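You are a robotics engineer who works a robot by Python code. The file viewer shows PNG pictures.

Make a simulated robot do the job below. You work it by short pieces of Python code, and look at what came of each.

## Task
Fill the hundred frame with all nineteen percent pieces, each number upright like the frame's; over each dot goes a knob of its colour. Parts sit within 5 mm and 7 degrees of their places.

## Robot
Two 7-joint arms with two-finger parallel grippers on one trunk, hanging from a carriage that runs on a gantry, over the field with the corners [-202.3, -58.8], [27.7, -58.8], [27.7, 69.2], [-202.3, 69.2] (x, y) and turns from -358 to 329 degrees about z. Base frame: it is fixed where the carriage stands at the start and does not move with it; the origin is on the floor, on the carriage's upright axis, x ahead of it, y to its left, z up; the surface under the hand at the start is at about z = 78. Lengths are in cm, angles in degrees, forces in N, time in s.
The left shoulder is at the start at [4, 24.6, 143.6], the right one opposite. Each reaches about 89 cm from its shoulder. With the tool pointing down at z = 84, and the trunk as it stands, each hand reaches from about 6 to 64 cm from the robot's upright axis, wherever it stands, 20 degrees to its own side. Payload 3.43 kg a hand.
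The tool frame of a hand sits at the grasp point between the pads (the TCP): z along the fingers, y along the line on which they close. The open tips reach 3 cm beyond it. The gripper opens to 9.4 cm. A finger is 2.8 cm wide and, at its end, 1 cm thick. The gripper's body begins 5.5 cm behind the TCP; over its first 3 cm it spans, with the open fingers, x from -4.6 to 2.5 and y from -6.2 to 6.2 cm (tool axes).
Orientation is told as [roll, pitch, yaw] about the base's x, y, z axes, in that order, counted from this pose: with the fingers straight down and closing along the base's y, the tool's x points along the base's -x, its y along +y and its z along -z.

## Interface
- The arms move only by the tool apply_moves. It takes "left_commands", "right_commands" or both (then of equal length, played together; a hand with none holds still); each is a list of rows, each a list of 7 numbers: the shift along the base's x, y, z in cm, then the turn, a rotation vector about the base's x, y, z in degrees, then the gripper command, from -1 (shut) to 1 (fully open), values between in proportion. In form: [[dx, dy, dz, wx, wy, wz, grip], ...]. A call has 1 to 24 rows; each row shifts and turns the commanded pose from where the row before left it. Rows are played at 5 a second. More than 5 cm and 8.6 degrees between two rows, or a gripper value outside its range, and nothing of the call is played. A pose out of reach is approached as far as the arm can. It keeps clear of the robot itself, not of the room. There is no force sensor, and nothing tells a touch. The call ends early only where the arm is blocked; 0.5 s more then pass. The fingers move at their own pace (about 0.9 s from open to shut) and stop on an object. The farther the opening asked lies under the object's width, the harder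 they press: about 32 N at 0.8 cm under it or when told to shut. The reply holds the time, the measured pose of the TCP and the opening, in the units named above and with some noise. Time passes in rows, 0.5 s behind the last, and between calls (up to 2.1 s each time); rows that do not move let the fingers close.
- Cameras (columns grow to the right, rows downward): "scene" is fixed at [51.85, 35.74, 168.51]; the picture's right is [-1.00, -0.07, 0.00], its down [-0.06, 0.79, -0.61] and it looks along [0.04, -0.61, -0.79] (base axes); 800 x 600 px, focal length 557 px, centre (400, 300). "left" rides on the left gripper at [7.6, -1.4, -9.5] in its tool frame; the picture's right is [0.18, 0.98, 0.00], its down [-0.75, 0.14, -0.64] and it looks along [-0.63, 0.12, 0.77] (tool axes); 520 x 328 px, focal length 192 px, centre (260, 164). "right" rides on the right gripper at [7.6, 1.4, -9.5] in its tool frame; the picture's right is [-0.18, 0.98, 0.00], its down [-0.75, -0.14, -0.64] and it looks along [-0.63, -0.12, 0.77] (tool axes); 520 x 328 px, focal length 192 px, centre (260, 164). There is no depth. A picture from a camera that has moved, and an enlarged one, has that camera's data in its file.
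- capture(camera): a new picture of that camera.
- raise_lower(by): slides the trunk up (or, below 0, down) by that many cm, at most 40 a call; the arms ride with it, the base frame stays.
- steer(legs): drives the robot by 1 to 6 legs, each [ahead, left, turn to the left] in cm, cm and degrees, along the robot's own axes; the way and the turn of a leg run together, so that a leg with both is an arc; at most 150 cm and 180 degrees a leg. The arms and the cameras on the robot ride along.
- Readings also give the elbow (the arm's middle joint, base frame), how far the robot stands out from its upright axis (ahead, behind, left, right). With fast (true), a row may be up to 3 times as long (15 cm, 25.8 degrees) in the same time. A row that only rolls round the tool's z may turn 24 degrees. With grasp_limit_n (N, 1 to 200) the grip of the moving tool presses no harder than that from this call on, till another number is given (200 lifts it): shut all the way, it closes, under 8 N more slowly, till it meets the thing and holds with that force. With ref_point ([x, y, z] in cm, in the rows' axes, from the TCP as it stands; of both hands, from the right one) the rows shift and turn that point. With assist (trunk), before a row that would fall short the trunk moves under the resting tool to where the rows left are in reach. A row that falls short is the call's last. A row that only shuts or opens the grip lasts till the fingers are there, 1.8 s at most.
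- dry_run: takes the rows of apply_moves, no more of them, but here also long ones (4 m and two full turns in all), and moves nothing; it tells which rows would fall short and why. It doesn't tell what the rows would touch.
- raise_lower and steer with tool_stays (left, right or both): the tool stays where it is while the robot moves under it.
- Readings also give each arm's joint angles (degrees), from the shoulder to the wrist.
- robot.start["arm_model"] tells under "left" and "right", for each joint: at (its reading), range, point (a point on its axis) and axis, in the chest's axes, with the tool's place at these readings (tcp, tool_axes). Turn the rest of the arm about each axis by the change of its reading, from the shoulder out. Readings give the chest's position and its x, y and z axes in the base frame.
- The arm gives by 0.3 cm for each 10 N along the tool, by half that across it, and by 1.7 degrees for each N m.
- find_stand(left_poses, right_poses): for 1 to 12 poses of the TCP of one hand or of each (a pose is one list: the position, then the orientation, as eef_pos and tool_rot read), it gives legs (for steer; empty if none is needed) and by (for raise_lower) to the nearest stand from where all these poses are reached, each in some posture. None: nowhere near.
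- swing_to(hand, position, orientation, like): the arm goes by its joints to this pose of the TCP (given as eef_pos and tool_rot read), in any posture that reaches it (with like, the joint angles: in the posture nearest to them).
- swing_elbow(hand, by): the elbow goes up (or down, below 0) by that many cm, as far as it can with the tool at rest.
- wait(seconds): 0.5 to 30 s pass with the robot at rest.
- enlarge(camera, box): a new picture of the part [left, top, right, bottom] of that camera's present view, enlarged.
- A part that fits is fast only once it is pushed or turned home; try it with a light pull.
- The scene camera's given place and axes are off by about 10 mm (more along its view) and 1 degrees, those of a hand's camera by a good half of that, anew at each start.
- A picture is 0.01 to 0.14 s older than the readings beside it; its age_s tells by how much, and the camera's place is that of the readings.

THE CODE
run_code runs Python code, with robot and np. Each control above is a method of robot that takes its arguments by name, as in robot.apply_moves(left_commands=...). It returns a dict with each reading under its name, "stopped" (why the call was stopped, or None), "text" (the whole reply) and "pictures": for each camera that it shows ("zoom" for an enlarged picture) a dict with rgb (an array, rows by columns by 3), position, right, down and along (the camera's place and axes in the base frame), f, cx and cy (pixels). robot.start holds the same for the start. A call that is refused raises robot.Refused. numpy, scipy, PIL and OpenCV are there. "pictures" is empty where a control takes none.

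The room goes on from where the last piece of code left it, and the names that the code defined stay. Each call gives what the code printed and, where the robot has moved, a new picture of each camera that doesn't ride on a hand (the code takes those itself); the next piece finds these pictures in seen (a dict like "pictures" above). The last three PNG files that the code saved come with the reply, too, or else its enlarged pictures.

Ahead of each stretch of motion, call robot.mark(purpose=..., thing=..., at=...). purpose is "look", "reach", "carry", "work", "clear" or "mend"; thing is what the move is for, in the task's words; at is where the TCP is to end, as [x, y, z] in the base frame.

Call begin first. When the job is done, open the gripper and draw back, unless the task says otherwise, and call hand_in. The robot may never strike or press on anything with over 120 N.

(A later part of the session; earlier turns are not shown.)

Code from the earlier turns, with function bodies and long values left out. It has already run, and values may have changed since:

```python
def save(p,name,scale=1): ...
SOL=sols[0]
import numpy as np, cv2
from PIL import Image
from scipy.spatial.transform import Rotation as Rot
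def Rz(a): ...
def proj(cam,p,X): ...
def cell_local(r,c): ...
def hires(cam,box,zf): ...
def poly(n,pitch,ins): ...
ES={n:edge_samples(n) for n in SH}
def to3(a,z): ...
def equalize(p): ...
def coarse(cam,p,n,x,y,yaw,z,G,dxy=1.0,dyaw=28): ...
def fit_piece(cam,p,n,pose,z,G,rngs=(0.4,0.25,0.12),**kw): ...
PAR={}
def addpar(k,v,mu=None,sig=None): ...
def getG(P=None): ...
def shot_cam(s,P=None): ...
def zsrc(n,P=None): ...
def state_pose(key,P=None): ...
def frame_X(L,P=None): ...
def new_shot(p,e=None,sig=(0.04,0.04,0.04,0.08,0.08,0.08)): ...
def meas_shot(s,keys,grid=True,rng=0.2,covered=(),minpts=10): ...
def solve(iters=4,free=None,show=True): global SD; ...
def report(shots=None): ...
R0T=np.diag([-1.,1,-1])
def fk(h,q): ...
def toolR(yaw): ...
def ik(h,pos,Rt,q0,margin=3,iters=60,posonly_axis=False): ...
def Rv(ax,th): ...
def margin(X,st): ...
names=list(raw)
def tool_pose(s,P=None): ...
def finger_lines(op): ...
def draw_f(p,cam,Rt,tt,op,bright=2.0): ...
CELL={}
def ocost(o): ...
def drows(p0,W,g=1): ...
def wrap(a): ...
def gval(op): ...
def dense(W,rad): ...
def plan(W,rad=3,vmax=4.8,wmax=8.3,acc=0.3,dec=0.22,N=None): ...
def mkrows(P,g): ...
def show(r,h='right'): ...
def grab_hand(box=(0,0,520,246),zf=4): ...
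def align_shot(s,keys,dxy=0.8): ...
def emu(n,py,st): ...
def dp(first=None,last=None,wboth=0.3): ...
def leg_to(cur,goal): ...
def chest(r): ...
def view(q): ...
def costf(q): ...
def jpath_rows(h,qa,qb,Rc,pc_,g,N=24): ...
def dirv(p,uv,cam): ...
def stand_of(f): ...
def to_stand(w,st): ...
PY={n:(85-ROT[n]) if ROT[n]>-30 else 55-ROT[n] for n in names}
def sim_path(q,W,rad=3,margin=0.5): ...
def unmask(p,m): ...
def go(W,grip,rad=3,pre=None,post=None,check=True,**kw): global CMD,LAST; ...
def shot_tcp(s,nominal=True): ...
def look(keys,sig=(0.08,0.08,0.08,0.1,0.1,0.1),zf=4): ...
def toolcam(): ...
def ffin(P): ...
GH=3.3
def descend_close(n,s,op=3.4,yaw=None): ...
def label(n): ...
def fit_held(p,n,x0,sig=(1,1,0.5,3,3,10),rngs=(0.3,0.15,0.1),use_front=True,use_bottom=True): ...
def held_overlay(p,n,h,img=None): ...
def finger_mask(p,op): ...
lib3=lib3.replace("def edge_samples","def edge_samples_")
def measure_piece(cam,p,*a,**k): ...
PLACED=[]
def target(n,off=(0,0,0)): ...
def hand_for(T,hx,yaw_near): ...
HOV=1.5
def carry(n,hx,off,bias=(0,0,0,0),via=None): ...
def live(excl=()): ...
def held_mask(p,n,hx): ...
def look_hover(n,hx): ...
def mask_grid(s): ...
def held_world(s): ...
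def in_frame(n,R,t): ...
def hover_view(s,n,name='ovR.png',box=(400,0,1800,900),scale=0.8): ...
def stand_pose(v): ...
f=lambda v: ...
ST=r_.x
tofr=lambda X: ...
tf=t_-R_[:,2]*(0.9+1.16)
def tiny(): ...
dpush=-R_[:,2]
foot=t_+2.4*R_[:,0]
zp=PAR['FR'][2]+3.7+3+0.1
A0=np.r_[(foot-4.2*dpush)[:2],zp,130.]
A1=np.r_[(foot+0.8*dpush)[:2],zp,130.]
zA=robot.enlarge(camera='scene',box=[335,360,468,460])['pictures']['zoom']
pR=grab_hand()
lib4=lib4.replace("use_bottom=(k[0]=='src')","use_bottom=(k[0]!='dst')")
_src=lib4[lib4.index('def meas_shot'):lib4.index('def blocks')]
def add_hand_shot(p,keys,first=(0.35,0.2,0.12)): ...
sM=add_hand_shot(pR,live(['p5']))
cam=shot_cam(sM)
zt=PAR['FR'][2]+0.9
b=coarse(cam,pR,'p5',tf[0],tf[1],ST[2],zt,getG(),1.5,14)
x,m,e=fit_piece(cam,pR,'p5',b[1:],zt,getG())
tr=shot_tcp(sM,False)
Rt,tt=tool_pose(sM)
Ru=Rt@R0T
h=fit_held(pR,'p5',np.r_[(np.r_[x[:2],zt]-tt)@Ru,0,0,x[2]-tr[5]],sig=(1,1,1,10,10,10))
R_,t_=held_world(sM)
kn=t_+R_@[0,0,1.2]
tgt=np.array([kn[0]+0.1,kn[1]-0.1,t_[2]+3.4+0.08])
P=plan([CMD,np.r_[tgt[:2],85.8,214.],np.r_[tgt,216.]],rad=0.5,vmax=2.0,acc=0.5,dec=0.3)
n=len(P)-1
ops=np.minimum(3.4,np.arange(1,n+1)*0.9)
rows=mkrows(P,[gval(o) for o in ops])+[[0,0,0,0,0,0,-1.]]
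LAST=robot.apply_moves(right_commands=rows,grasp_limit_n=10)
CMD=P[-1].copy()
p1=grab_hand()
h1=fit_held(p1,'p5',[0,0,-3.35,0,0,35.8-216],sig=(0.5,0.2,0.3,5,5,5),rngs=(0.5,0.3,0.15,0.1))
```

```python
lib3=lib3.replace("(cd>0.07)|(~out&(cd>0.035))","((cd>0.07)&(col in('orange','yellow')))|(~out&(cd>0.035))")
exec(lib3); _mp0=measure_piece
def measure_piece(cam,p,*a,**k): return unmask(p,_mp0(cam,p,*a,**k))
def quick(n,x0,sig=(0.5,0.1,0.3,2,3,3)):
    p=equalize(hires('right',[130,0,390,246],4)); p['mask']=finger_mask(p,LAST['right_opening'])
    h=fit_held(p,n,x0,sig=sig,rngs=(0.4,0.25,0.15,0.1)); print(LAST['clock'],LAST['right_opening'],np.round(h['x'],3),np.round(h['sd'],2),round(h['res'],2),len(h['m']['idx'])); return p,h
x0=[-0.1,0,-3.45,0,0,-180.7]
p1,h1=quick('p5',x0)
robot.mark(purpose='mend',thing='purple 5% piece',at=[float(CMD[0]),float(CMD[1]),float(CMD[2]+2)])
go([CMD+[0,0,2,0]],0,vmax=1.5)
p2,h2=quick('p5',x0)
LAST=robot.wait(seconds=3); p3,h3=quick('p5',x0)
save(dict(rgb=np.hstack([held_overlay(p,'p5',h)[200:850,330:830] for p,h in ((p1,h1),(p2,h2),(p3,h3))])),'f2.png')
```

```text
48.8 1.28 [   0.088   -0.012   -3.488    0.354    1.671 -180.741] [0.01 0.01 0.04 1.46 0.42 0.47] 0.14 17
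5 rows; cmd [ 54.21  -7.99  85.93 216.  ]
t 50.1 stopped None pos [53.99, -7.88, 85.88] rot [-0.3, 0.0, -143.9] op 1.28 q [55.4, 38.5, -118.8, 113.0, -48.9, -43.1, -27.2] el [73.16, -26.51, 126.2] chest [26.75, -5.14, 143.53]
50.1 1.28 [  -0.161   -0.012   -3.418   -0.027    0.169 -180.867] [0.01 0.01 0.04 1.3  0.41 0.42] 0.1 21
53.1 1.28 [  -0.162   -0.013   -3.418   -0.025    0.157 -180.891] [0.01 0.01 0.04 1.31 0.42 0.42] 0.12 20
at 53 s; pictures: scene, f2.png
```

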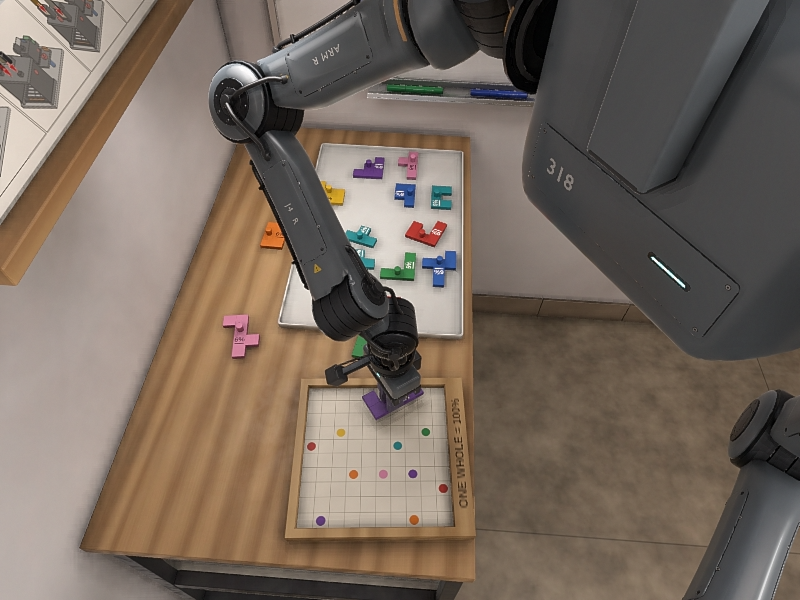

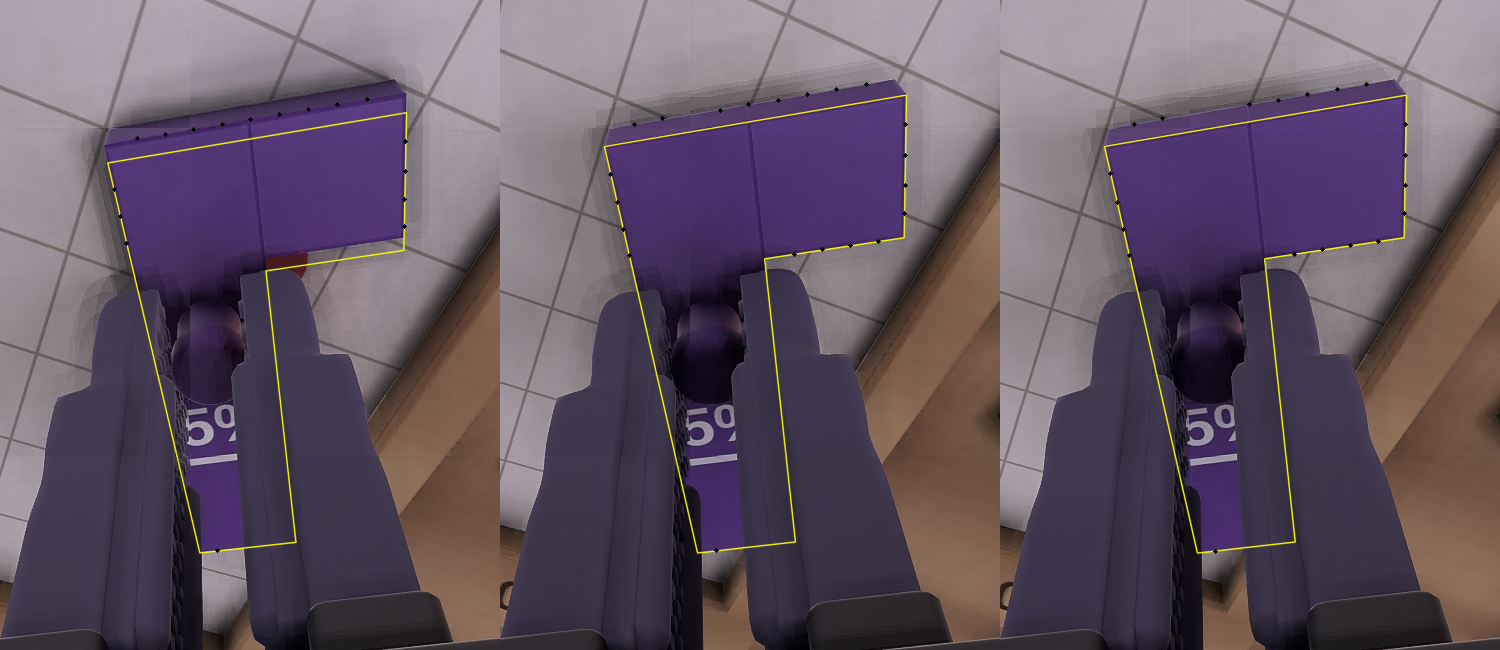

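```python
HX=h3['x'].copy(); H=hand_for(target('p5',(-0.15,-0.15,0)),HX,185)+[0.17,-0.1,HOV+0.08,0]
robot.mark(purpose='carry',thing=label('p5'),at=[float(H[0]),float(H[1]),float(H[2]-HOV)])
go([np.r_[(CMD[:2]+H[:2])/2,86.4,(CMD[3]+H[3])/2],H],0,rad=10,vmax=3.5,acc=0.3,dec=0.2)
sH=look_hover('p5',HX); solve(3); report([sH])
print('tcp',np.round(shot_tcp(sH,False),2),'held',np.round(sH['held']['x'],3),np.round(sH['held']['sd'],3),sH['held']['res'])
print('dev',np.round(in_frame('p5',*held_world(sH)),3)); hover_view(sH,'p5',scale=0.7)
```

```text
10 rows; cmd [ 63.24  11.16  85.37 185.64]
t 55.6 stopped None pos [63.06, 11.45, 85.5] rot [-0.4, -0.3, -174.3] op 1.28 q [57.2, 16.6, -101.9, 78.0, -61.3, -25.9, -4.1] el [70.35, -13.74, 124.69] chest [26.75, -5.14, 143.56]
scene [ 0.993 -0.393  0.197 -0.559  0.797 -0.41 ] +- [0.072 0.061 0.082 0.013 0.036 0.045]
left [ 0.258 -0.272  0.219 -0.302  0.087 -0.262] +- [0.089 0.101 0.1   0.101 0.105 0.107]
right [-0.441 -0.058  0.478  0.375  0.365 -0.358] +- [0.013 0.038 0.068 0.037 0.05  0.053]
FR [55.894  0.011 79.467  4.756] +- [0.041 0.037 0.077 0.056]
G [2.4   0.041 0.898] +- [0.001 0.001 0.002]
zs [78.055 78.555] +- [0.078 0.077]
10 right [-0.01 -0.05 -0.02 -0.05  0.01  0.05] grid:184/0.1
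tcp [  63.11   11.3    85.42   -0.4    -0.09 -174.15] held [  -0.17    -0.017   -3.412   -0.004    0.158 -180.934] [0.011 0.01  0.032 0.295 0.392 0.227] 0.21288728646497784
dev [-0.108 -0.101  1.648  0.159  0.403 -0.061]
at 56 s; pictures: scene, ovR.png
```

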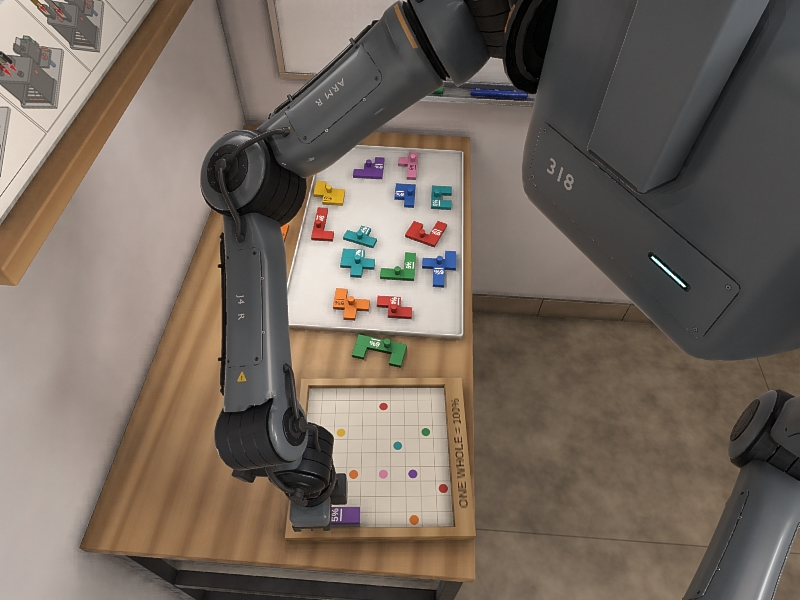

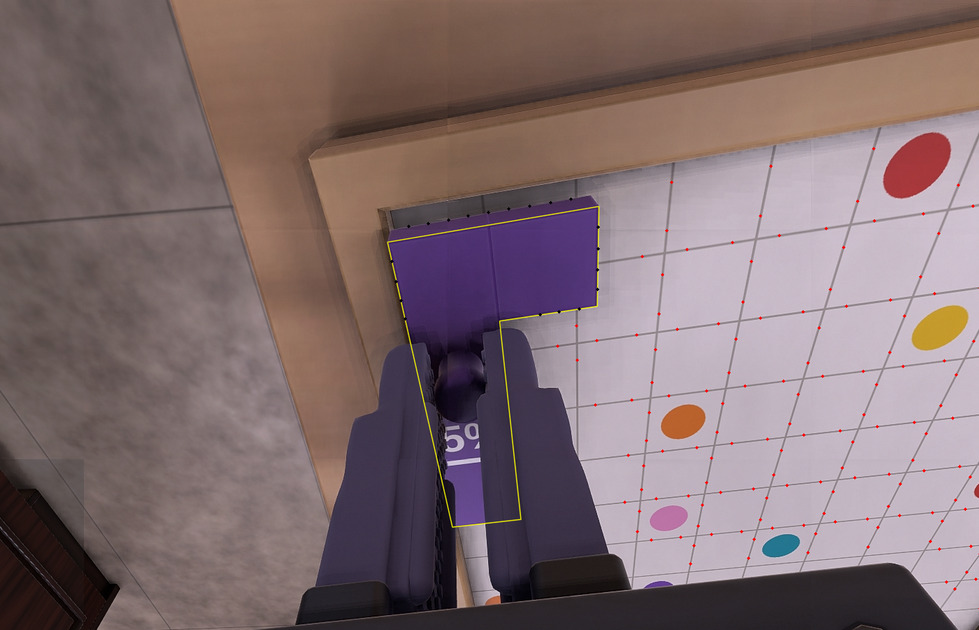

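```python
def rel_move(n,s,goal):
    """change of the commanded pose that brings the held piece to the deviation goal (x,y,z,yaw)"""
    dv=in_frame(n,*held_world(s)); d=np.array(goal,float)-dv[:4]
    w=Rz(PAR['FR'][3])@d[:3]; lever=held_world(s)[1]-tool_pose(s)[1]
    return np.r_[w-(Rz(d[3])@lever-lever),d[3]]
d=rel_move('p5',sH,(0,0,0.03,0)); print(d)
go([CMD+d],0,vmax=0.7,acc=0.6,dec=0.4)
sD=look_hover('p5',sH['held']['x']); solve(2,show=False); report([sD])
print('tcp',np.round(shot_tcp(sD,False),2),'held',np.round(sD['held']['x'],3))
print('dev',np.round(in_frame('p5',*held_world(sD)),3)); hover_view(sD,'p5',scale=0.7)
```

```text
[ 0.09863515  0.11026297 -1.61763817 -0.15882608]
4 rows; cmd [ 63.34  11.27  83.75 185.48]
t 56.5 stopped None pos [63.19, 11.19, 83.92] rot [-0.4, -0.2, -174.6] op 1.28 q [56.0, 15.7, -102.5, 75.0, -59.2, -25.6, -5.8] el [69.83, -13.39, 124.43] chest [26.76, -5.16, 143.57]
11 right [-0.04 -0.05 -0.01 -0.02 -0.01 -0.09] grid:167/0.1
tcp [  63.2    11.3    83.9    -0.37   -0.06 -174.58] held [   0.052   -0.039   -3.282    0.041    0.242 -180.852]
dev [-0.245 -0.111  0.262 -0.19   0.333 -0.173]
at 57 s; pictures: scene, ovR.png
```

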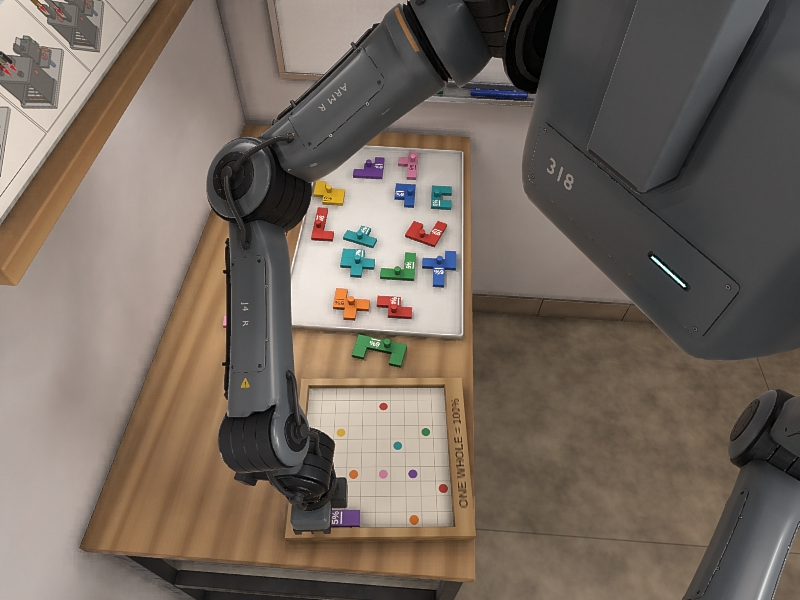

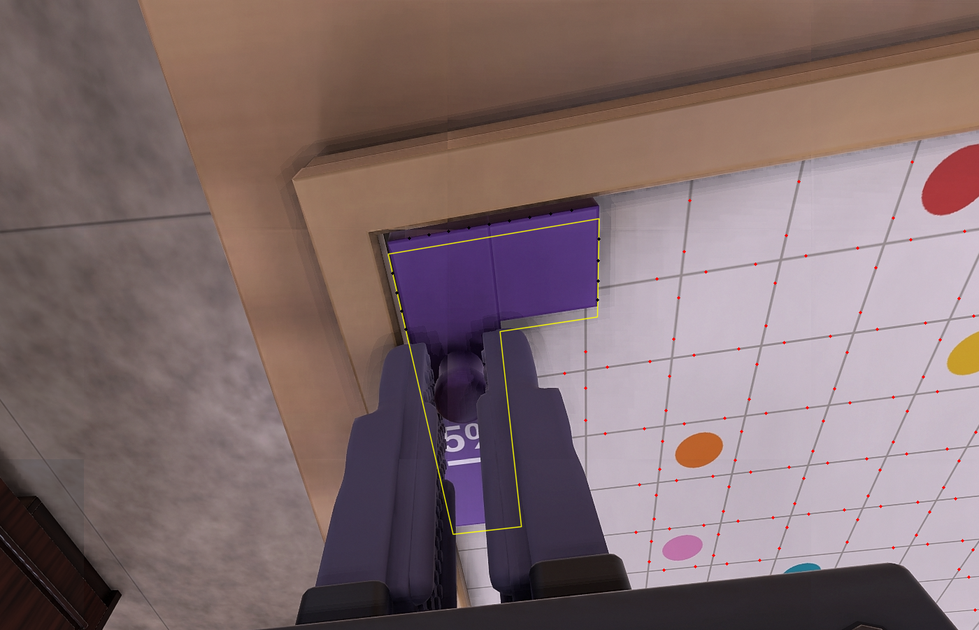

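```python
sD['held']=sH['held']; print('dev',np.round(in_frame('p5',*held_world(sD)),3))
d=rel_move('p5',sD,(0.04,0.05,0.0,0)); print(d)
go([CMD+d],0,N=1)
sE=look_hover('p5',sH['held']['x']); solve(2,show=False); sE['held']=sH['held']
print('tcp',np.round(shot_tcp(sE,False),3),'from',np.round(shot_tcp(sD,False),3)); print('dev',np.round(in_frame('p5',*held_world(sE)),3))
print('cam reading',np.round(shot_tcp(sE)-shot_tcp(sD),3),'eef',sE['read']-sD['read'],'q',sE['q']-sD['q'])
save(dict(rgb=np.hstack([s['p']['rgb'][250:800,900:1300] for s in (sH,sD,sE)])),'f2.png')
```

```text
dev [-0.023 -0.13   0.133 -0.272  0.378 -0.088]
[ 0.04814384  0.18348738 -0.13274976  0.27178242]
1 rows; cmd [ 63.39  11.45  83.62 185.75]
t 57.0 stopped None pos [63.23, 11.36, 83.92] rot [-0.3, -0.1, -174.1] op 1.28 q [56.0, 15.3, -102.6, 74.3, -59.2, -25.3, -6.5] el [70.07, -13.08, 124.4] chest [26.76, -5.15, 143.56]
tcp [  63.278   11.483   83.824   -0.312   -0.083 -174.093] from [  63.203   11.271   83.893   -0.358   -0.065 -174.581]
dev [ 0.061  0.073  0.053  0.229  0.318 -0.07 ]
cam reading [ 0.044  0.015 -0.141  0.211 -0.031  0.369] eef [0.04 0.17 0.   0.1  0.1  0.5 ] q [ 0.  -0.4 -0.1 -0.7  0.   0.3 -0.7]
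at 57 s; pictures: scene, f2.png
```

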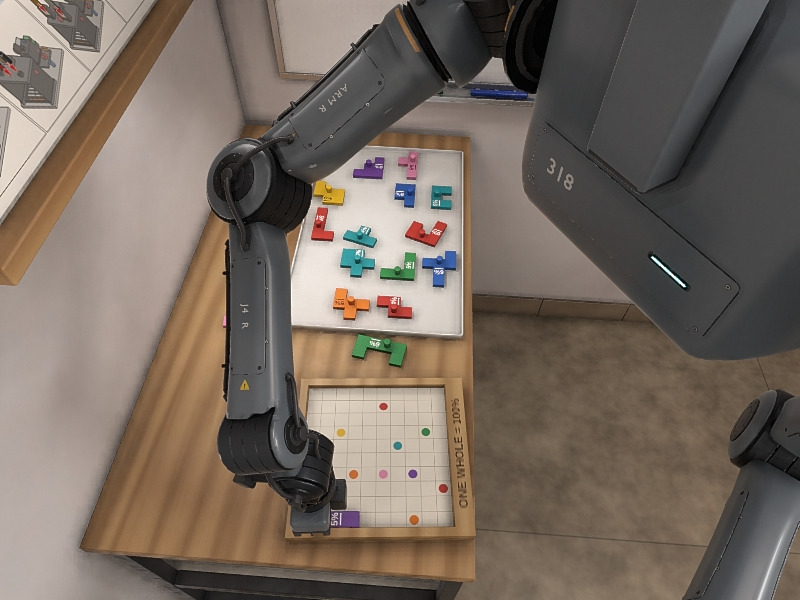

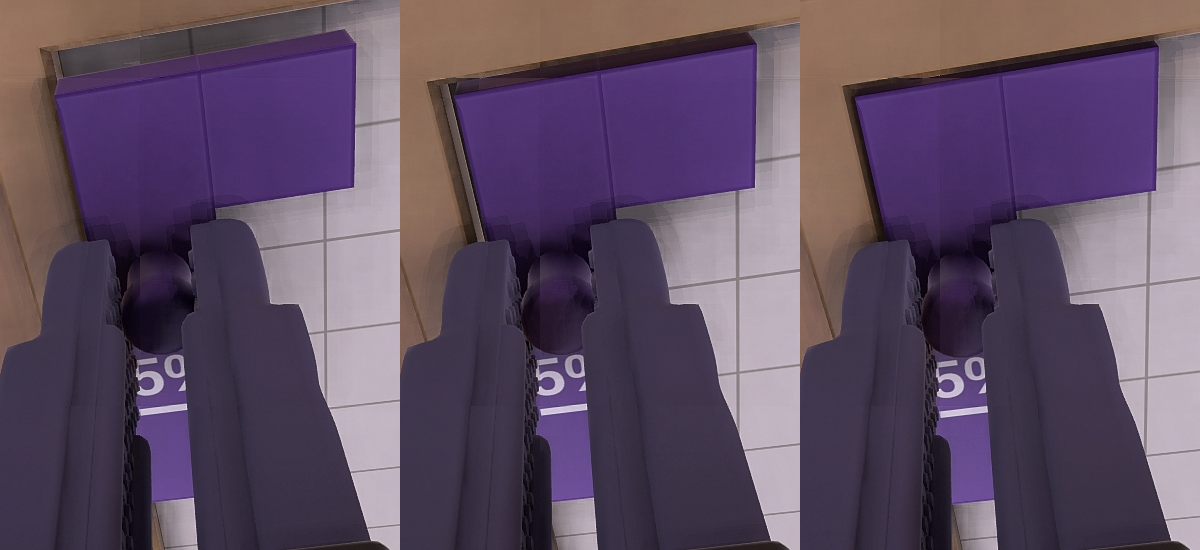

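```python
ORDER='p5 b6 k5 o6 p6 r5 b5 t4 g5 k6 r4 t6 o5 r6 b4 y6 t5 g6 y5'.split()
ROT={n:wrap(PAR['FR'][3]-PAR[('src',n)][2]) for n in names}; ROT['r5']%=360
Rc,pcst=chest(LAST); qn=np.array(LAST['right_joint angles'])
def swivel_family(q,w,step):
    out=[]
    for k in range(60):
        p,R,P,A=fk('right',q); J=np.r_[np.cross(A,p-P).T,20*A.T]; nv=np.linalg.svd(J)[2][-1]
        if k==0:
            if (fk('right',q+nv)[2][3][2]-P[3][2])*step<0: nv=-nv
        elif nv@prev<0: nv=-nv
        prev=nv; q,e,P=ik('right',(w[:3]-pcst)@Rc,Rc.T@toolR(w[3]),q+6*nv,margin=0)
        out.append(np.r_[q,Rc@P[3]+pcst,e])
    return np.array(out)
w0=np.array([63.4,11.4,87,185.]); fam=swivel_family(qn,w0,-1); print(np.round(fam[:36:3]))
def simseq(q,PY,seq,w):
    for n in seq:
        s=PAR[('src',n)]; T=target(n); zs=zsrc(n)+3.25; py=PY[n]
        o1=sim_path(q,[w,np.r_[w[:2],88,w[3]],[s[0],s[1],88,py],[s[0],s[1],zs,py]]); q=o1[-1,4:11]
        w=np.array([T[0],T[1],83.6,py+ROT[n]])
        o2=sim_path(q,[o1[-1,:4],[s[0],s[1],88,py],np.r_[w[:2],88,w[3]],w]); q=o2[-1,4:11]; o=np.r_[o1,o2]
        print(n,round(py),'pick',np.round(o1[-1,4:14]).astype(int).tolist(),'place',np.round(o2[-1,4:14]).astype(int).tolist(),'minJ2',round(o[:,5].min()),'shelf',round(np.hypot(78-o[:,11],141-o[:,13]).min()),'err',round(o[:,14].max(),1))
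PYlow={n:(45-ROT[n]/2 if abs(ROT[n])>30 else 20) for n in names}; PYlow.update(k5=5,o6=-30,k6=0,y6=-30,r5=-80)
k=np.argmin(np.abs(fam[:30,9]-112)); print('low'); simseq(fam[k,:7],PYlow,ORDER[1:10],w0)
print('as is'); simseq(qn,PY,ORDER[1:10],w0); tiny()
```

```text
[[  56.   18.  -97.   79.  -66.  -29.   -4.   70.  -14.  125.    0.]
 [  48.   18.  -85.   78.  -71.  -36.  -10.   69.  -16.  122.    0.]
 [  41.   17.  -72.   77.  -75.  -44.  -16.   66.  -17.  119.    0.]
 [  34.   15.  -60.   76.  -78.  -53.  -22.   64.  -18.  117.    0.]
 [  27.   12.  -48.   75.  -81.  -62.  -29.   61.  -18.  115.    0.]
 [  21.    8.  -37.   75.  -81.  -71.  -37.   58.  -18.  113.    0.]
 [  16.    4.  -28.   76.  -78.  -79.  -47.   54.  -18.  112.    0.]
 [  11.    1.  -22.   78.  -70.  -84.  -60.   52.  -18.  111.    0.]
 [   8.    0.  -20.   81.  -59.  -87.  -72.   50.  -18.  110.    0.]
 [   5.   -0.  -20.   84.  -47.  -88.  -85.   48.  -19.  110.    0.]
 [   3.   -0.  -21.   86.  -33.  -89.  -96.   47.  -20.  110.    0.]
 [   2.   -0.  -23.   87.  -20.  -89. -108.   46.  -20.  110.    0.]]
low
b6 88 pick [-61, -1, 37, 106, -44, -41, -42, 21, -40, 125] place [-7, 0, -37, 89, 34, -83, 35, 42, -23, 110] minJ2 -13 shelf 37 err 0.0
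k5 5 pick [-35, 43, 75, 11, -54, -30, -12, 47, -51, 125] place [-13, 10, -32, 99, -9, -83, 67, 42, -30, 110] minJ2 -22 shelf 35 err 0.0
o6 -30 pick [5, 17, 64, 60, -15, -77, 14, 54, -32, 112] place [-2, 7, -45, 90, -29, -83, 41, 46, -24, 110] minJ2 -14 shelf 37 err 0.0
p6 88 pick [-25, 57, -4, 15, -50, 19, -38, 55, -50, 125] place [41, -22, -89, 2, -76, -22, 150, 51, 1, 121] minJ2 -22 shelf 24 err 21.7
<string>:25: RuntimeWarning: divide by zero encountered in scalar divide
r5 -80 pick [29, -22, -146, 2, -84, 9, 172, 45, -5, 115] place [35, 15, -95, 93, -68, -53, 88, 63, -18, 116] minJ2 -22 shelf 29 err 58.1
b5 88 pick [12, 78, -134, 75, 31, 1, 47, 62, -51, 134] place [10, 24, -63, 99, -68, -69, 161, 56, -29, 112] minJ2 15 shelf 15 err 0.6
t4 20 pick [-19, 85, -64, 93, -7, -7, 103, 62, -52, 138] place [14, 31, -64, 100, -67, -62, 122, 59, -31, 114] minJ2 22 shelf 14 err 0.6
g5 20 pick [-21, 80, -65, 108, -4, -27, 102, 61, -52, 135] place [5, 32, -62, 106, -60, -68, 132, 56, -34, 114] minJ2 30 shelf 16 err 0.0
k6 0 pick [15, 51, -37, 68, -60, -29, 112, 65, -39, 122] place [11, 39, -65, 106, -61, -60, 73, 60, -35, 116] minJ2 29 shelf 21 err 0.0
as is
b6 140 pick [20, 75, -130, 108, 22, -30, -18, 63, -49, 133] place [40, 19, -86, 83, -67, -44, 122, 66, -18, 118] minJ2 17 shelf 14 err 0.0
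k5 40 pick [-25, 60, -113, 26, 47, 17, 118, 52, -52, 127] place [40, 25, -92, 93, -64, -45, 137, 67, -22, 119] minJ2 19 shelf 14 err 0.0
o6 -12 pick [28, 72, -87, 57, -31, 12, 127, 67, -46, 132] place [42, 11, -96, 84, -67, -45, 105, 64, -14, 118] minJ2 11 shelf 13 err 0.0
p6 141 pick [-6, 65, -125, 29, 41, 23, 20, 57, -50, 127] place [46, 20, -105, 96, -61, -44, 140, 68, -18, 120] minJ2 11 shelf 12 err 0.0
r5 -60 pick [70, 90, -146, 86, -12, 3, 172, 63, -51, 140] place [65, -3, -136, 97, -48, -29, 97, 66, -4, 128] minJ2 -3 shelf 7 err 5.7
b5 140 pick [20, 75, -146, 74, 34, -1, -2, 63, -50, 133] place [38, 24, -99, 100, -63, -51, 136, 66, -22, 118] minJ2 -3 shelf 12 err 0.0
t4 63 pick [31, 85, -118, 93, -3, -7, 63, 64, -50, 138] place [43, 30, -102, 102, -58, -46, 101, 69, -24, 121] minJ2 24 shelf 13 err 0.0
g5 80 pick [30, 80, -122, 108, 2, -27, 48, 64, -49, 135] place [38, 31, -103, 106, -57, -53, 102, 67, -26, 119] minJ2 30 shelf 14 err 0.0
k6 -1 pick [40, 58, -82, 72, -48, -12, 132, 70, -38, 128] place [39, 39, -100, 107, -54, -49, 94, 69, -29, 121] minJ2 31 shelf 12 err 0.0
at 57 s; pictures: tiny.png
```

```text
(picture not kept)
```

```python
libs=r'''
FM=sE['p']['mask'].copy(); FP={k:v for k,v in sE['p'].items() if k not in('rgb','f32')}
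def vis_quality(n,rel):
    """expected scatter at the piece's corners when it is held at this yaw in the hand"""
    Rm,om=toolcam(); cam=(R0T@Rm,R0T@om); A,N,D=ES[n]; R=Rz(rel); t=np.array([0,0,-3.3]); oc=(cam[1]-t)@R
    a=A*2.4; fr=((oc[:2]-a)*N).sum(1); X=to3(a,np.where(fr>0,-0.9,0))@R.T+t
    u=proj(cam,FP,X).astype(int); ok=(u[:,0]>5)&(u[:,0]<2075)&(u[:,1]>5)&(u[:,1]<980)
    ok[ok]&=FM[u[ok,1],u[ok,0]]==0
    J=np.c_[N,a[:,0]*N[:,1]-a[:,1]*N[:,0]][ok]; C=np.linalg.inv(J.T@J+1e-6*np.eye(3)); P=poly(n,2.4,0)
    return max(np.sqrt(max(v@C@v for v in (np.array([1,0,-y]),np.array([0,1,x])))) for x,y in P)
OPEN=3.0
def check_sim(W,rad):
    global Rc,pcst
    Rc,pcst=chest(LAST); o=sim_path(np.array(LAST['right_joint angles']),[CMD]+list(W),rad)
    d=np.hypot(78-o[:,11],141-o[:,13]).min(); return d,o
def fetch(n,py,release=True,dz=0.0):
    """let go, rise, go to the knob of n and close on it"""
    x=PAR[('src',n)]; tgt=np.array([x[0]+0.1,x[1]-0.05,zsrc(n)+GH+dz]); ZT=87.6
    W=[np.r_[CMD[:2],ZT,CMD[3]],np.r_[tgt[:2],ZT-0.4,py],np.r_[tgt,py]]; rad=[(2.2,6),(6,2.4)]
    d,o=check_sim(W,rad); print('shelf',round(d,1),'end q',np.round(o[-1,4:11]),'err',round(o[:,14].max(),1)); assert d>9.5
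    global CMD_REL
    if release:
        robot.mark(purpose='clear',thing=label(release),at=[float(CMD[0]),float(CMD[1]),ZT])
        P=plan([CMD]+W,rad,vmax=4.9,wmax=8.45,acc=0.35,dec=0.2)
        dr=robot.dry_run(right_commands=mkrows(P,0.)[:24])['text']
        if 'every row' not in dr: raise RuntimeError(dr)
        r=robot.apply_moves(right_commands=[[0,0,0,0,0,0,gval(OPEN)]]); print('opened',r['right_opening'])
    robot.mark(purpose='reach',thing=label(n),at=[float(v) for v in tgt])
    return go(W,OPEN,rad=rad,vmax=4.9,wmax=8.45,acc=0.35,dec=0.2,post=[[0,0,0,0,0,0,-1.]])
def scene_update(newn=None,save_as='sc.png'):
    p=equalize(hires('scene',[282,365,468,545],5)) if False else equalize(hires('scene',[240,335,520,560],5))
    s=new_shot(p); keys=[('dst',n) for n in PLACED]
    for rng in (0.25,0.12,0.08):
        meas_shot(s,keys,rng=rng,covered=PLACED,minpts=5); solve(2,free=keys,show=False)
    for n in PLACED:
        k=('dst',n); print(' ',n,np.round(in_frame(n,*state_pose(k))[[0,1,3]],3),len(s['pcs'][k]['idx']) if k in s['pcs'] else 0,np.round(SD[k],3),end=';')
    print(); report([s]); return s
def frame_view(s,name='sc.png',scale=1.0,pts=True):
    p=s['p']; img=p['rgb'].copy(); cam=shot_cam(s)
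    if pts:
        for k,m in s['pcs'].items():
            for u in m['uv']: cv2.circle(img,(int(u[0]),int(u[1])),1,(255,255,255),-1)
    u=proj(cam,p,frame_X(np.array([[5.6,5.8,0],[-5.6,5.8,0],[5.6,-6,0],[-5.6,-6,0]]))); lo=np.maximum(u.min(0).astype(int),0); hi=u.max(0).astype(int)
    save(dict(rgb=img[lo[1]:hi[1],lo[0]:hi[0]]),name,scale)
def grasp_look(n):
    p=grab_hand(); p['mask']=finger_mask(p,LAST['right_opening']); fm=p['mask']
    x=PAR[('src',n)]; p['mask']=np.maximum(fm,held_mask(p,n,[0,0,-GH,0,0,x[2]-CMD[3]]))
    s=add_hand_shot(p,live([n])); tr=shot_tcp(s,False); Rt,tt=tool_pose(s); Ru=Rt@R0T
    x0=np.r_[(np.r_[x[:2],zsrc(n)]-tt)@Ru,0,0,x[2]-tr[5]]; pred=x0.copy(); x0[1]=0
    x0[4]=np.degrees(Rot.from_matrix(Ru.T@Rz(tr[5])).as_rotvec())[1]
    m_=p['mask']; p['mask']=fm
    h=fit_held(p,n,x0,sig=(0.2,0.05,0.1,0.3,0.3,2),rngs=(0.2,0.12,0.08)); p['mask']=m_; s['held']=h
    print('op',LAST['right_opening'],'cmd-true',np.round(CMD-tr[[0,1,2,5]]-[0,0,0,360*round((CMD[3]-tr[5])/360)],2),'pred',np.round(pred[[0,1,2,5]],2),'held',np.round(h['x'],3),np.round(h['sd'],2),round(h['res'],2),len(h['m']['idx']))
    return s
'''
exec(libs)
for n in ORDER[1:]:
    print(n,round(ROT[n]),{y:round(vis_quality(n,4.75-y),2) for y in range(35,200,15)})
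addpar(('dst','p5'),target('p5',(0.04,0.04,0))[[0,1,3]],sig=[1,1,5]); PLACED.append('p5')
fetch('b6',137,release='p5')
sS_=scene_update(); sG=grasp_look('b6'); frame_view(sS_,scale=0.8); hover_view(sG,'b6',scale=0.6)
```

```text
b6 -85 {35: np.float64(0.94), 50: np.float64(0.73), 65: np.float64(0.44), 80: np.float64(0.42), 95: np.float64(0.74), 110: np.float64(1.48), 125: np.float64(2.07), 140: np.float64(1.82), 155: np.float64(1.1), 170: np.float64(0.7), 185: np.float64(0.59)}
k5 5 {35: np.float64(0.53), 50: np.float64(0.63), 65: np.float64(0.63), 80: np.float64(1.99), 95: np.float64(1.95), 110: np.float64(2.7), 125: np.float64(5.13), 140: np.float64(1.01), 155: np.float64(0.55), 170: np.float64(0.6), 185: np.float64(0.78)}
o6 97 {35: np.float64(0.61), 50: np.float64(0.61), 65: np.float64(0.54), 80: np.float64(0.51), 95: np.float64(0.55), 110: np.float64(1.06), 125: np.float64(0.66), 140: np.float64(0.61), 155: np.float64(0.57), 170: np.float64(0.53), 185: np.float64(1.18)}
p6 -86 {35: np.float64(0.62), 50: np.float64(0.55), 65: np.float64(0.49), 80: np.float64(0.49), 95: np.float64(0.72), 110: np.float64(0.96), 125: np.float64(0.93), 140: np.float64(0.91), 155: np.float64(0.88), 170: np.float64(0.79), 185: np.float64(0.69)}
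r5 185 {35: np.float64(0.51), 50: np.float64(0.6), 65: np.float64(0.62), 80: np.float64(2.29), 95: np.float64(2.48), 110: np.float64(3.24), 125: np.float64(4.06), 140: np.float64(1.04), 155: np.float64(0.48), 170: np.float64(0.45), 185: np.float64(0.49)}
b5 -85 {35: np.float64(1.21), 50: np.float64(1.25), 65: np.float64(0.68), 80: np.float64(0.57), 95: np.float64(0.6), 110: np.float64(1.32), 125: np.float64(0.71), 140: np.float64(0.63), 155: np.float64(0.63), 170: np.float64(0.62), 185: np.float64(1.33)}
t4 22 {35: np.float64(3.51), 50: np.float64(1.8), 65: np.float64(0.84), 80: np.float64(0.66), 95: np.float64(0.91), 110: np.float64(0.76), 125: np.float64(0.67), 140: np.float64(0.66), 155: np.float64(1.77), 170: np.float64(1.16), 185: np.float64(1.86)}
g5 5 {35: np.float64(1.19), 50: np.float64(1.38), 65: np.float64(0.75), 80: np.float64(0.52), 95: np.float64(0.46), 110: np.float64(0.47), 125: np.float64(0.48), 140: np.float64(0.52), 155: np.float64(0.53), 170: np.float64(0.55), 185: np.float64(1.42)}
k6 86 {35: np.float64(1.27), 50: np.float64(1.23), 65: np.float64(0.66), 80: np.float64(0.59), 95: np.float64(0.56), 110: np.float64(0.56), 125: np.float64(0.49), 140: np.float64(0.55), 155: np.float64(0.48), 170: np.float64(0.63), 185: np.float64(0.75)}
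r4 5 {35: np.float64(1.32), 50: np.float64(0.97), 65: np.float64(0.69), 80: np.float64(0.66), 95: np.float64(0.8), 110: np.float64(0.69), 125: np.float64(0.63), 140: np.float64(0.66), 155: np.float64(4.27), 170: np.float64(1.46), 185: np.float64(2.31)}
t6 5 {35: np.float64(0.62), 50: np.float64(0.6), 65: np.float64(0.94), 80: np.float64(0.73), 95: np.float64(0.78), 110: np.float64(0.67), 125: np.float64(0.61), 140: np.float64(0.64), 155: np.float64(0.94), 170: np.float64(0.67), 185: np.float64(0.6)}
o5 -85 {35: np.float64(0.62), 50: np.float64(0.64), 65: np.float64(1.05), 80: np.float64(0.86), 95: np.float64(0.71), 110: np.float64(0.69), 125: np.float64(0.63), 140: np.float64(0.69), 155: np.float64(0.56), 170: np.float64(0.57), 185: np.float64(1.11)}
r6 -64 {35: np.float64(0.47), 50: np.float64(0.47), 65: np.float64(0.48), 80: np.float64(0.51), 95: np.float64(1.12), 110: np.float64(0.62), 125: np.float64(0.78), 140: np.float64(4.52), 155: np.float64(0.79), 170: np.float64(0.74), 185: np.float64(1.43)}
b4 -81 {35: np.float64(1.27), 50: np.float64(1.26), 65: np.float64(0.72), 80: np.float64(0.61), 95: np.float64(0.71), 110: np.float64(0.62), 125: np.float64(0.53), 140: np.float64(0.63), 155: np.float64(0.63), 170: np.float64(0.62), 185: np.float64(1.33)}
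y6 94 {35: np.float64(0.61), 50: np.float64(0.64), 65: np.float64(1.48), 80: np.float64(1.09), 95: np.float64(2.28), 110: np.float64(0.97), 125: np.float64(0.62), 140: np.float64(0.55), 155: np.float64(0.5), 170: np.float64(0.57), 185: np.float64(0.95)}
t5 5 {35: np.float64(0.67), 50: np.float64(0.61), 65: np.float64(0.56), 80: np.float64(0.57), 95: np.float64(2.42), 110: np.float64(1.95), 125: np.float64(4.5), 140: np.float64(4.52), 155: np.float64(0.79), 170: np.float64(0.72), 185: np.float64(1.43)}
g6 -76 {35: np.float64(0.58), 50: np.float64(0.59), 65: np.float64(1.4), 80: np.float64(1.4), 95: np.float64(1.86), 110: np.float64(0.55), 125: np.float64(0.55), 140: np.float64(0.54), 155: np.float64(0.53), 170: np.float64(0.54), 185: np.float64(0.54)}
y5 -93 {35: np.float64(6.53), 50: np.float64(1.05), 65: np.float64(0.69), 80: np.float64(0.73), 95: np.float64(0.9), 110: np.float64(0.72), 125: np.float64(0.63), 140: np.float64(0.62), 155: np.float64(1.54), 170: np.float64(1.05), 185: np.float64(0.82)}
shelf 14.3 end q [  20.   76. -130.  108.   22.  -30.  -15.] err 0.0
opened 2.96
18 rows; cmd [ 46.65 -42.6   82.75 137.  ]
t 63.2 stopped None pos [46.59, -42.38, 82.69] rot [-0.1, -0.2, 136.9] op 1.3 q [13.3, 76.9, -121.9, 108.2, 20.7, -29.7, -16.6] el [62.59, -49.87, 133.14] chest [26.75, -5.15, 143.54]
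  p5 [0.056 0.03  0.174] 24 [0.009 0.007 0.124];
13 scene  grid:334/0.1 p5:24/0.1
op 1.3 cmd-true [ 0.13 -0.22  0.    0.07] pred [ -0.15   0.11  -3.3  -47.02] held [ -0.034  -0.028  -3.457  -0.167  -0.065 -47.296] [0.01 0.01 0.02 0.22 0.24 0.13] 0.57 25
at 63 s; pictures: scene, sc.png, ovR.png
```

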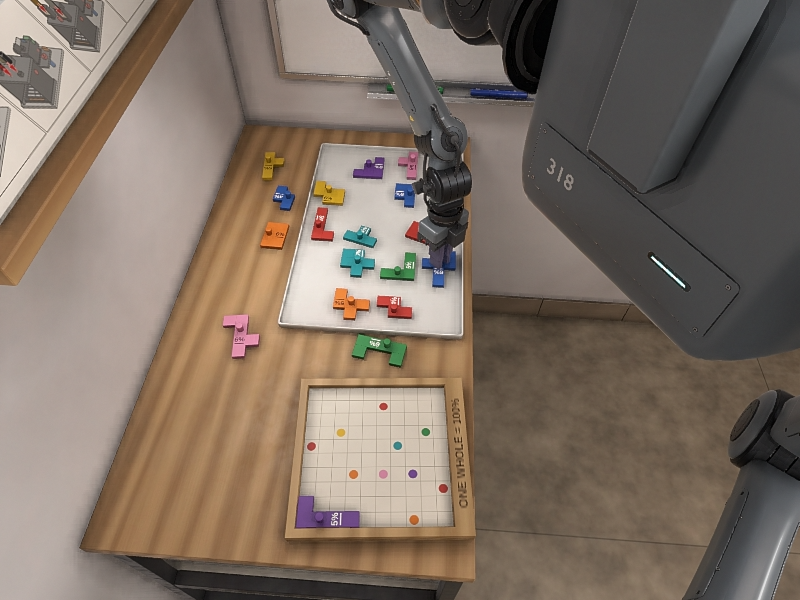

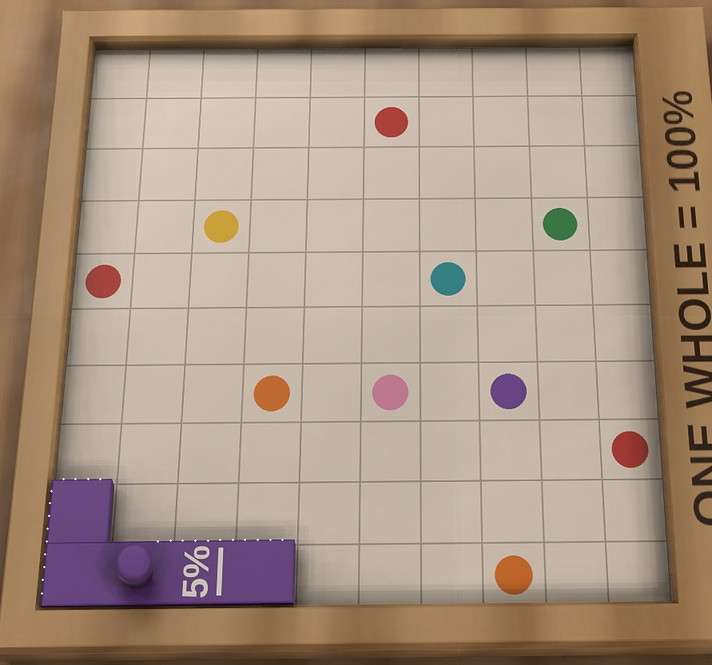

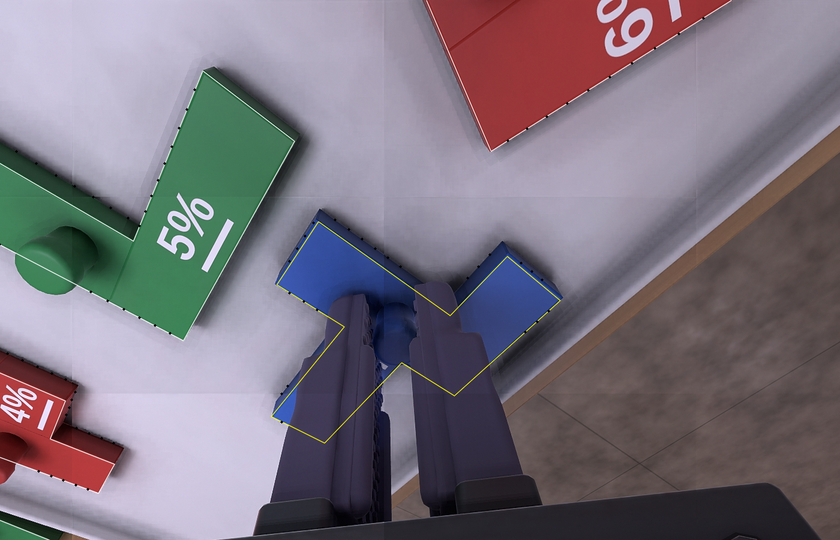

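```python
libt=r'''
from scipy.optimize import linprog
def contacts():
    """unit edges shared by two pieces: (A, B, axis, point) with A on the + side"""
    C=[]
    for r in range(-1,10):
        for c in range(10):
            a,b=CELL.get((r,c),'rim'),CELL.get((r+1,c),'rim')
            if a!=b: C+=[(a,b,0,np.array([4-r,4.5-c+e])*2.4) for e in(-.48,.48)]
            a,b=CELL.get((c,r),'rim'),CELL.get((c,r+1),'rim')
            if a!=b: C+=[(a,b,1,np.array([4.5-c+e,4-r])*2.4) for e in(-.48,.48)]
    return C
CON=contacts(); GAP=0.08; RIMGAP=0.075
def disp(n,dv,pt,ax):
    if n=='rim': return 0.
    l=pt-cell_local(*SOL[n])[:2]*2.4; w=np.radians(dv[2])
    return dv[ax]+(-w*l[1] if ax==0 else w*l[0])
def devs(): return {n:in_frame(n,*state_pose(('dst',n)))[[0,1,3]] for n in PLACED}
def aims(order,fixed,margin=0.02):
    rest=[n for n in order if n not in fixed]; out={n:np.zeros(3) for n in rest}; win={}
    for ax in (0,1):
        m=len(rest); iv={n:i for i,n in enumerate(rest)}; A=[];b=[]; NV=4*m+1   # d, hi, lo, utility, slack
        def row(**k): return np.zeros(NV)
        tight={n:[0,0] for n in rest}; seen=set()
        for a,bb,x,pt in CON:
            if x!=ax or (a not in iv and bb not in iv): continue
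            g=RIMGAP if 'rim' in (a,bb) else GAP
            ca=0 if a in iv else disp(a,fixed.get(a),pt,ax); cb=0 if bb in iv else disp(bb,fixed.get(bb),pt,ax)
            key=(a,bb,round(ca-cb,4))
            if key in seen: continue
            seen.add(key)
            r=row(); r[-1]=-1
            if a in iv: r[iv[a]]-=1
            if bb in iv: r[iv[bb]]+=1
            A.append(r); b.append(g+ca-cb-margin)
            if bb in iv and (a not in iv or iv[a]<iv[bb]):
                r=row(); r[m+iv[bb]]=1; tight[bb][0]=1
                if a in iv: r[iv[a]]=-1
                A.append(r); b.append(g+ca)
            if a in iv and (bb not in iv or iv[bb]<iv[a]):
                r=row(); r[2*m+iv[a]]=-1; tight[a][1]=1
                if bb in iv: r[iv[bb]]=1
                A.append(r); b.append(g-cb)
        for n in rest:
            for w0 in np.arange(0.04,0.6,0.02):
                u=-np.exp(-w0/0.07); sl=-u/0.07
                r=row(); r[3*m+iv[n]]=1; r[m+iv[n]]=-sl; r[2*m+iv[n]]=sl; A.append(r); b.append(u-sl*w0)
        c=np.zeros(NV); c[3*m:4*m]=-1; c[-1]=100
        s=linprog(c,np.array(A),np.array(b),bounds=[(-.25,.25)]*m+[(-1,1)]*(2*m)+[(None,0)]*m+[(0,None)])
        for n in rest:
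            out[n][ax]=s.x[iv[n]]; win.setdefault(n,[None,None])
            if all(tight[n]): win[n][ax]=round(s.x[m+iv[n]]-s.x[2*m+iv[n]],2)
    return out,win
def gaps(n,dv,D=None):
    """smallest gap to placed neighbours and rim on the sides +x,-x,+y,-y"""
    D=D or devs(); g=[9,9,9,9]; who=['']*4
    for a,b,ax,pt in CON:
        if n not in (a,b): continue
        o=a if b==n else b
        if o!='rim' and o not in D: continue
        v=(RIMGAP if o=='rim' else GAP)+disp(a,dv if a==n else D.get(a),pt,ax)-disp(b,dv if b==n else D.get(b),pt,ax)
        k=2*ax+(0 if b==n else 1)
        if v<g[k]: g[k]=v; who[k]=o
    return np.round(g,3),who
'''
exec(libt)
for od in (ORDER,'p5 b6 t6 k5 o5 r6 o6 p6 r5 b5 t4 g5 k6 r4 b4 t5 y6 g6 y5'.split(),'p5 b6 t6 o5 k5 r6 y6 g6 b4 t5 o6 p6 r5 b5 t4 k6 r4 g5 y5'.split()):
    out,win=aims(od,devs()); print({n:(np.round(out[n][:2],2).tolist(),[None if w is None else float(w) for w in win[n]]) for n in out}); print(sum(np.exp(-w/0.07) for n in win for w in win[n] if w is not None))
tiny()
```

```text
{'b6': ([-0.03, 0.05], [None, None]), 'k5': ([-0.03, 0.12], [None, None]), 'o6': ([0.03, 0.05], [None, None]), 'p6': ([0.03, 0.12], [None, None]), 'r5': ([0.09, 0.05], [0.19, None]), 'b5': ([0.09, 0.12], [0.19, None]), 't4': ([0.03, 0.18], [None, None]), 'g5': ([0.01, 0.18], [0.19, None]), 'k6': ([0.03, 0.24], [None, None]), 'r4': ([0.03, 0.12], [None, 0.39]), 't6': ([0.05, 0.09], [0.18, None]), 'o5': ([-0.09, 0.12], [0.24, None]), 'r6': ([0.05, 0.15], [0.24, None]), 'b4': ([0.01, 0.01], [None, None]), 'y6': ([0.01, 0.12], [None, 0.16]), 't5': ([0.05, 0.06], [0.15, 0.16]), 'g6': ([0.07, 0.18], [0.13, 0.16]), 'y5': ([0.09, 0.18], [0.19, 0.27])}
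1.009776514369003
{'b6': ([-0.03, 0.05], [None, None]), 't6': ([0.05, 0.09], [0.19, None]), 'k5': ([-0.03, 0.12], [None, None]), 'o5': ([-0.09, 0.12], [0.24, None]), 'r6': ([0.05, 0.15], [0.24, None]), 'o6': ([0.03, 0.05], [None, None]), 'p6': ([0.03, 0.12], [None, None]), 'r5': ([0.09, 0.05], [0.18, None]), 'b5': ([0.09, 0.12], [0.19, None]), 't4': ([0.03, 0.18], [None, None]), 'g5': ([0.01, 0.18], [0.19, None]), 'k6': ([0.03, 0.24], [None, None]), 'r4': ([0.03, 0.12], [None, 0.39]), 'b4': ([0.02, 0.01], [None, None]), 't5': ([0.05, 0.06], [0.13, 0.16]), 'y6': ([0.12, 0.12], [None, 0.16]), 'g6': ([0.08, 0.18], [0.15, 0.16]), 'y5': ([0.09, 0.18], [0.19, 0.27])}
1.009776514369003
{'b6': ([-0.05, 0.05], [None, None]), 't6': ([0.05, 0.09], [0.2, None]), 'o5': ([-0.05, 0.03], [0.26, None]), 'k5': ([0.01, 0.12], [None, 0.18]), 'r6': ([0.05, 0.09], [0.21, None]), 'y6': ([0.03, 0.03], [None, 0.16]), 'g6': ([0.09, 0.09], [None, 0.16]), 'b4': ([0.03, 0.01], [None, 0.19]), 't5': ([0.05, 0.06], [0.13, 0.16]), 'o6': ([0.01, 0.05], [None, None]), 'p6': ([0.07, 0.12], [None, None]), 'r5': ([0.07, 0.05], [0.17, None]), 'b5': ([-0.05, 0.12], [0.22, None]), 't4': ([0.03, 0.18], [0.3, None]), 'k6': ([0.03, 0.09], [0.21, None]), 'r4': ([0.09, 0.15], [0.15, 0.24]), 'g5': ([0.01, 0.18], [0.19, 0.19]), 'y5': ([0.09, 0.15], [0.19, 0.24])}
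1.3113085791457937
at 63 s; pictures: tiny.png
```

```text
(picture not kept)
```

```python
libu=r'''
ZC=88.9; HOV=1.6; BIAS=np.array([0.13,-0.13,-0.03,0.0])
def carry(n,hx,off,via=None,hov=None,vmax=4.7):
    hov=hov or HOV
    H=hand_for(target(n,off),hx,CMD[3]+ROT[n])+BIAS+[0,0,hov,0]
    W=[np.r_[CMD[:2],ZC,CMD[3]]]+(via or [])+[np.r_[H[:2],ZC,H[3]],H]; rad=[(3.8,7)]+[10]*len(via or [])+[(5,min(2.3,ZC-H[2]-1.1))]
    d,o=check_sim(W,rad); print('shelf',round(d,1),'end q',np.round(o[-1,4:11]),'err',round(o[:,14].max(),1)); assert d>9.5
    robot.mark(purpose='carry',thing=label(n),at=[float(H[0]),float(H[1]),float(H[2]-hov)])
    return go(W,0,rad=rad,vmax=vmax,wmax=8.45,acc=0.35,dec=0.2)
def grasp_prior(s,n):
    """in-hand pose from the piece's known place on the tray, and from its top edges"""
    p=s['p']; x=PAR[('src',n)]; tr=shot_tcp(s,False); Rt,tt=tool_pose(s); Ru=Rt@R0T
    x0=np.r_[(np.r_[x[:2],zsrc(n)]-tt)@Ru,0,0,x[2]-tr[5]]; x0[1]=-0.012
    x0[4]=np.degrees(Rot.from_matrix(Ru.T@Rz(tr[5])).as_rotvec())[1]
    m_=p['mask']; p['mask']=finger_mask(p,1.3)
    h=fit_held(p,n,x0,sig=(0.1,0.02,0.03,0.3,0.2,1),rngs=(0.15,0.08),use_bottom=False); p['mask']=m_
    print('grasp: pred',np.round(x0,2),'fit',np.round(h['x'],3),np.round(h['sd'],2),round(h['res'],2),len(h['m']['idx'])); return h
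def look_hover(n,hx,refit=True,sig=(0.1,0.02,0.05,0.3,0.3,1),use_bottom=True,prev=None):
    p=grab_hand(); fm=finger_mask(p,LAST['right_opening']); p['mask']=fm
    h=fit_held(p,n,hx,sig=sig,rngs=(0.2,0.1,0.07),use_bottom=use_bottom)
    p['mask']=np.maximum(fm,held_mask(p,n,h['x']))
    s=add_hand_shot(p,live([n]),first=(0.35,0.2,0.1)); s['held']=h
    solve(2,free=[s['e']]+[k for k in s['pcs'] if k[0]=='dst'],show=False)
    tr=shot_tcp(s,False); dv=in_frame(n,*held_world(s)); ct=CMD-tr[[0,1,2,5]]; ct[3]=wrap(ct[3]); s['ct']=ct
    report([s]); print('op',LAST['right_opening'],'cmd-true',np.round(ct,3),'tilt',np.round(tr[3:5],2),'held',np.round(h['x'],3),np.round(h['sd'],2),round(h['res'],2),len(h['m']['idx']))
    print('dev',np.round(dv,3),'gaps',*gaps(n,dv[[0,1,3]])); return s
'''
exec(libu)
hg=grasp_prior(sG,'b6')
carry('b6',hg['x'],(-0.15,-0.1,0))
sH=look_hover('b6',hg['x']); hover_view(sH,'b6',scale=0.7)
```

```text
grasp: pred [ -0.15  -0.01  -3.3    0.     0.15 -47.02] fit [ -0.159  -0.011  -3.304   0.091   0.191 -46.71 ] [0.03 0.02 0.03 0.24 0.19 0.34] 0.07 7
shelf 15.3 end q [ 38.  20. -81.  86. -72. -47. 127.] err 0.0
17 rows; cmd [56.49  8.36 85.23 51.45]
t 67.1 stopped None pos [56.45, 8.36, 85.3] rot [0.2, 0.0, 51.5] op 1.29 q [45.0, 19.2, -91.0, 86.9, -68.0, -40.9, 132.0] el [67.76, -17.34, 120.43] chest [26.79, -5.11, 143.53]
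15 right [ 0.04 -0.07  0.06 -0.08 -0.01 -0.1 ] grid:150/0.1
op 1.29 cmd-true [ 0.082 -0.14   0.034 -0.161] tilt [ 0.08 -0.  ] held [ -0.252  -0.015  -3.256   0.135   0.629 -46.992] [0.02 0.01 0.03 0.27 0.27 0.13] 0.65 24
dev [-0.164 -0.162  1.585 -0.122 -0.308  0.586] gaps [0.29  9.    0.229 9.   ] ['p5', '', 'rim', '']
at 67 s; pictures: scene, ovR.png
```

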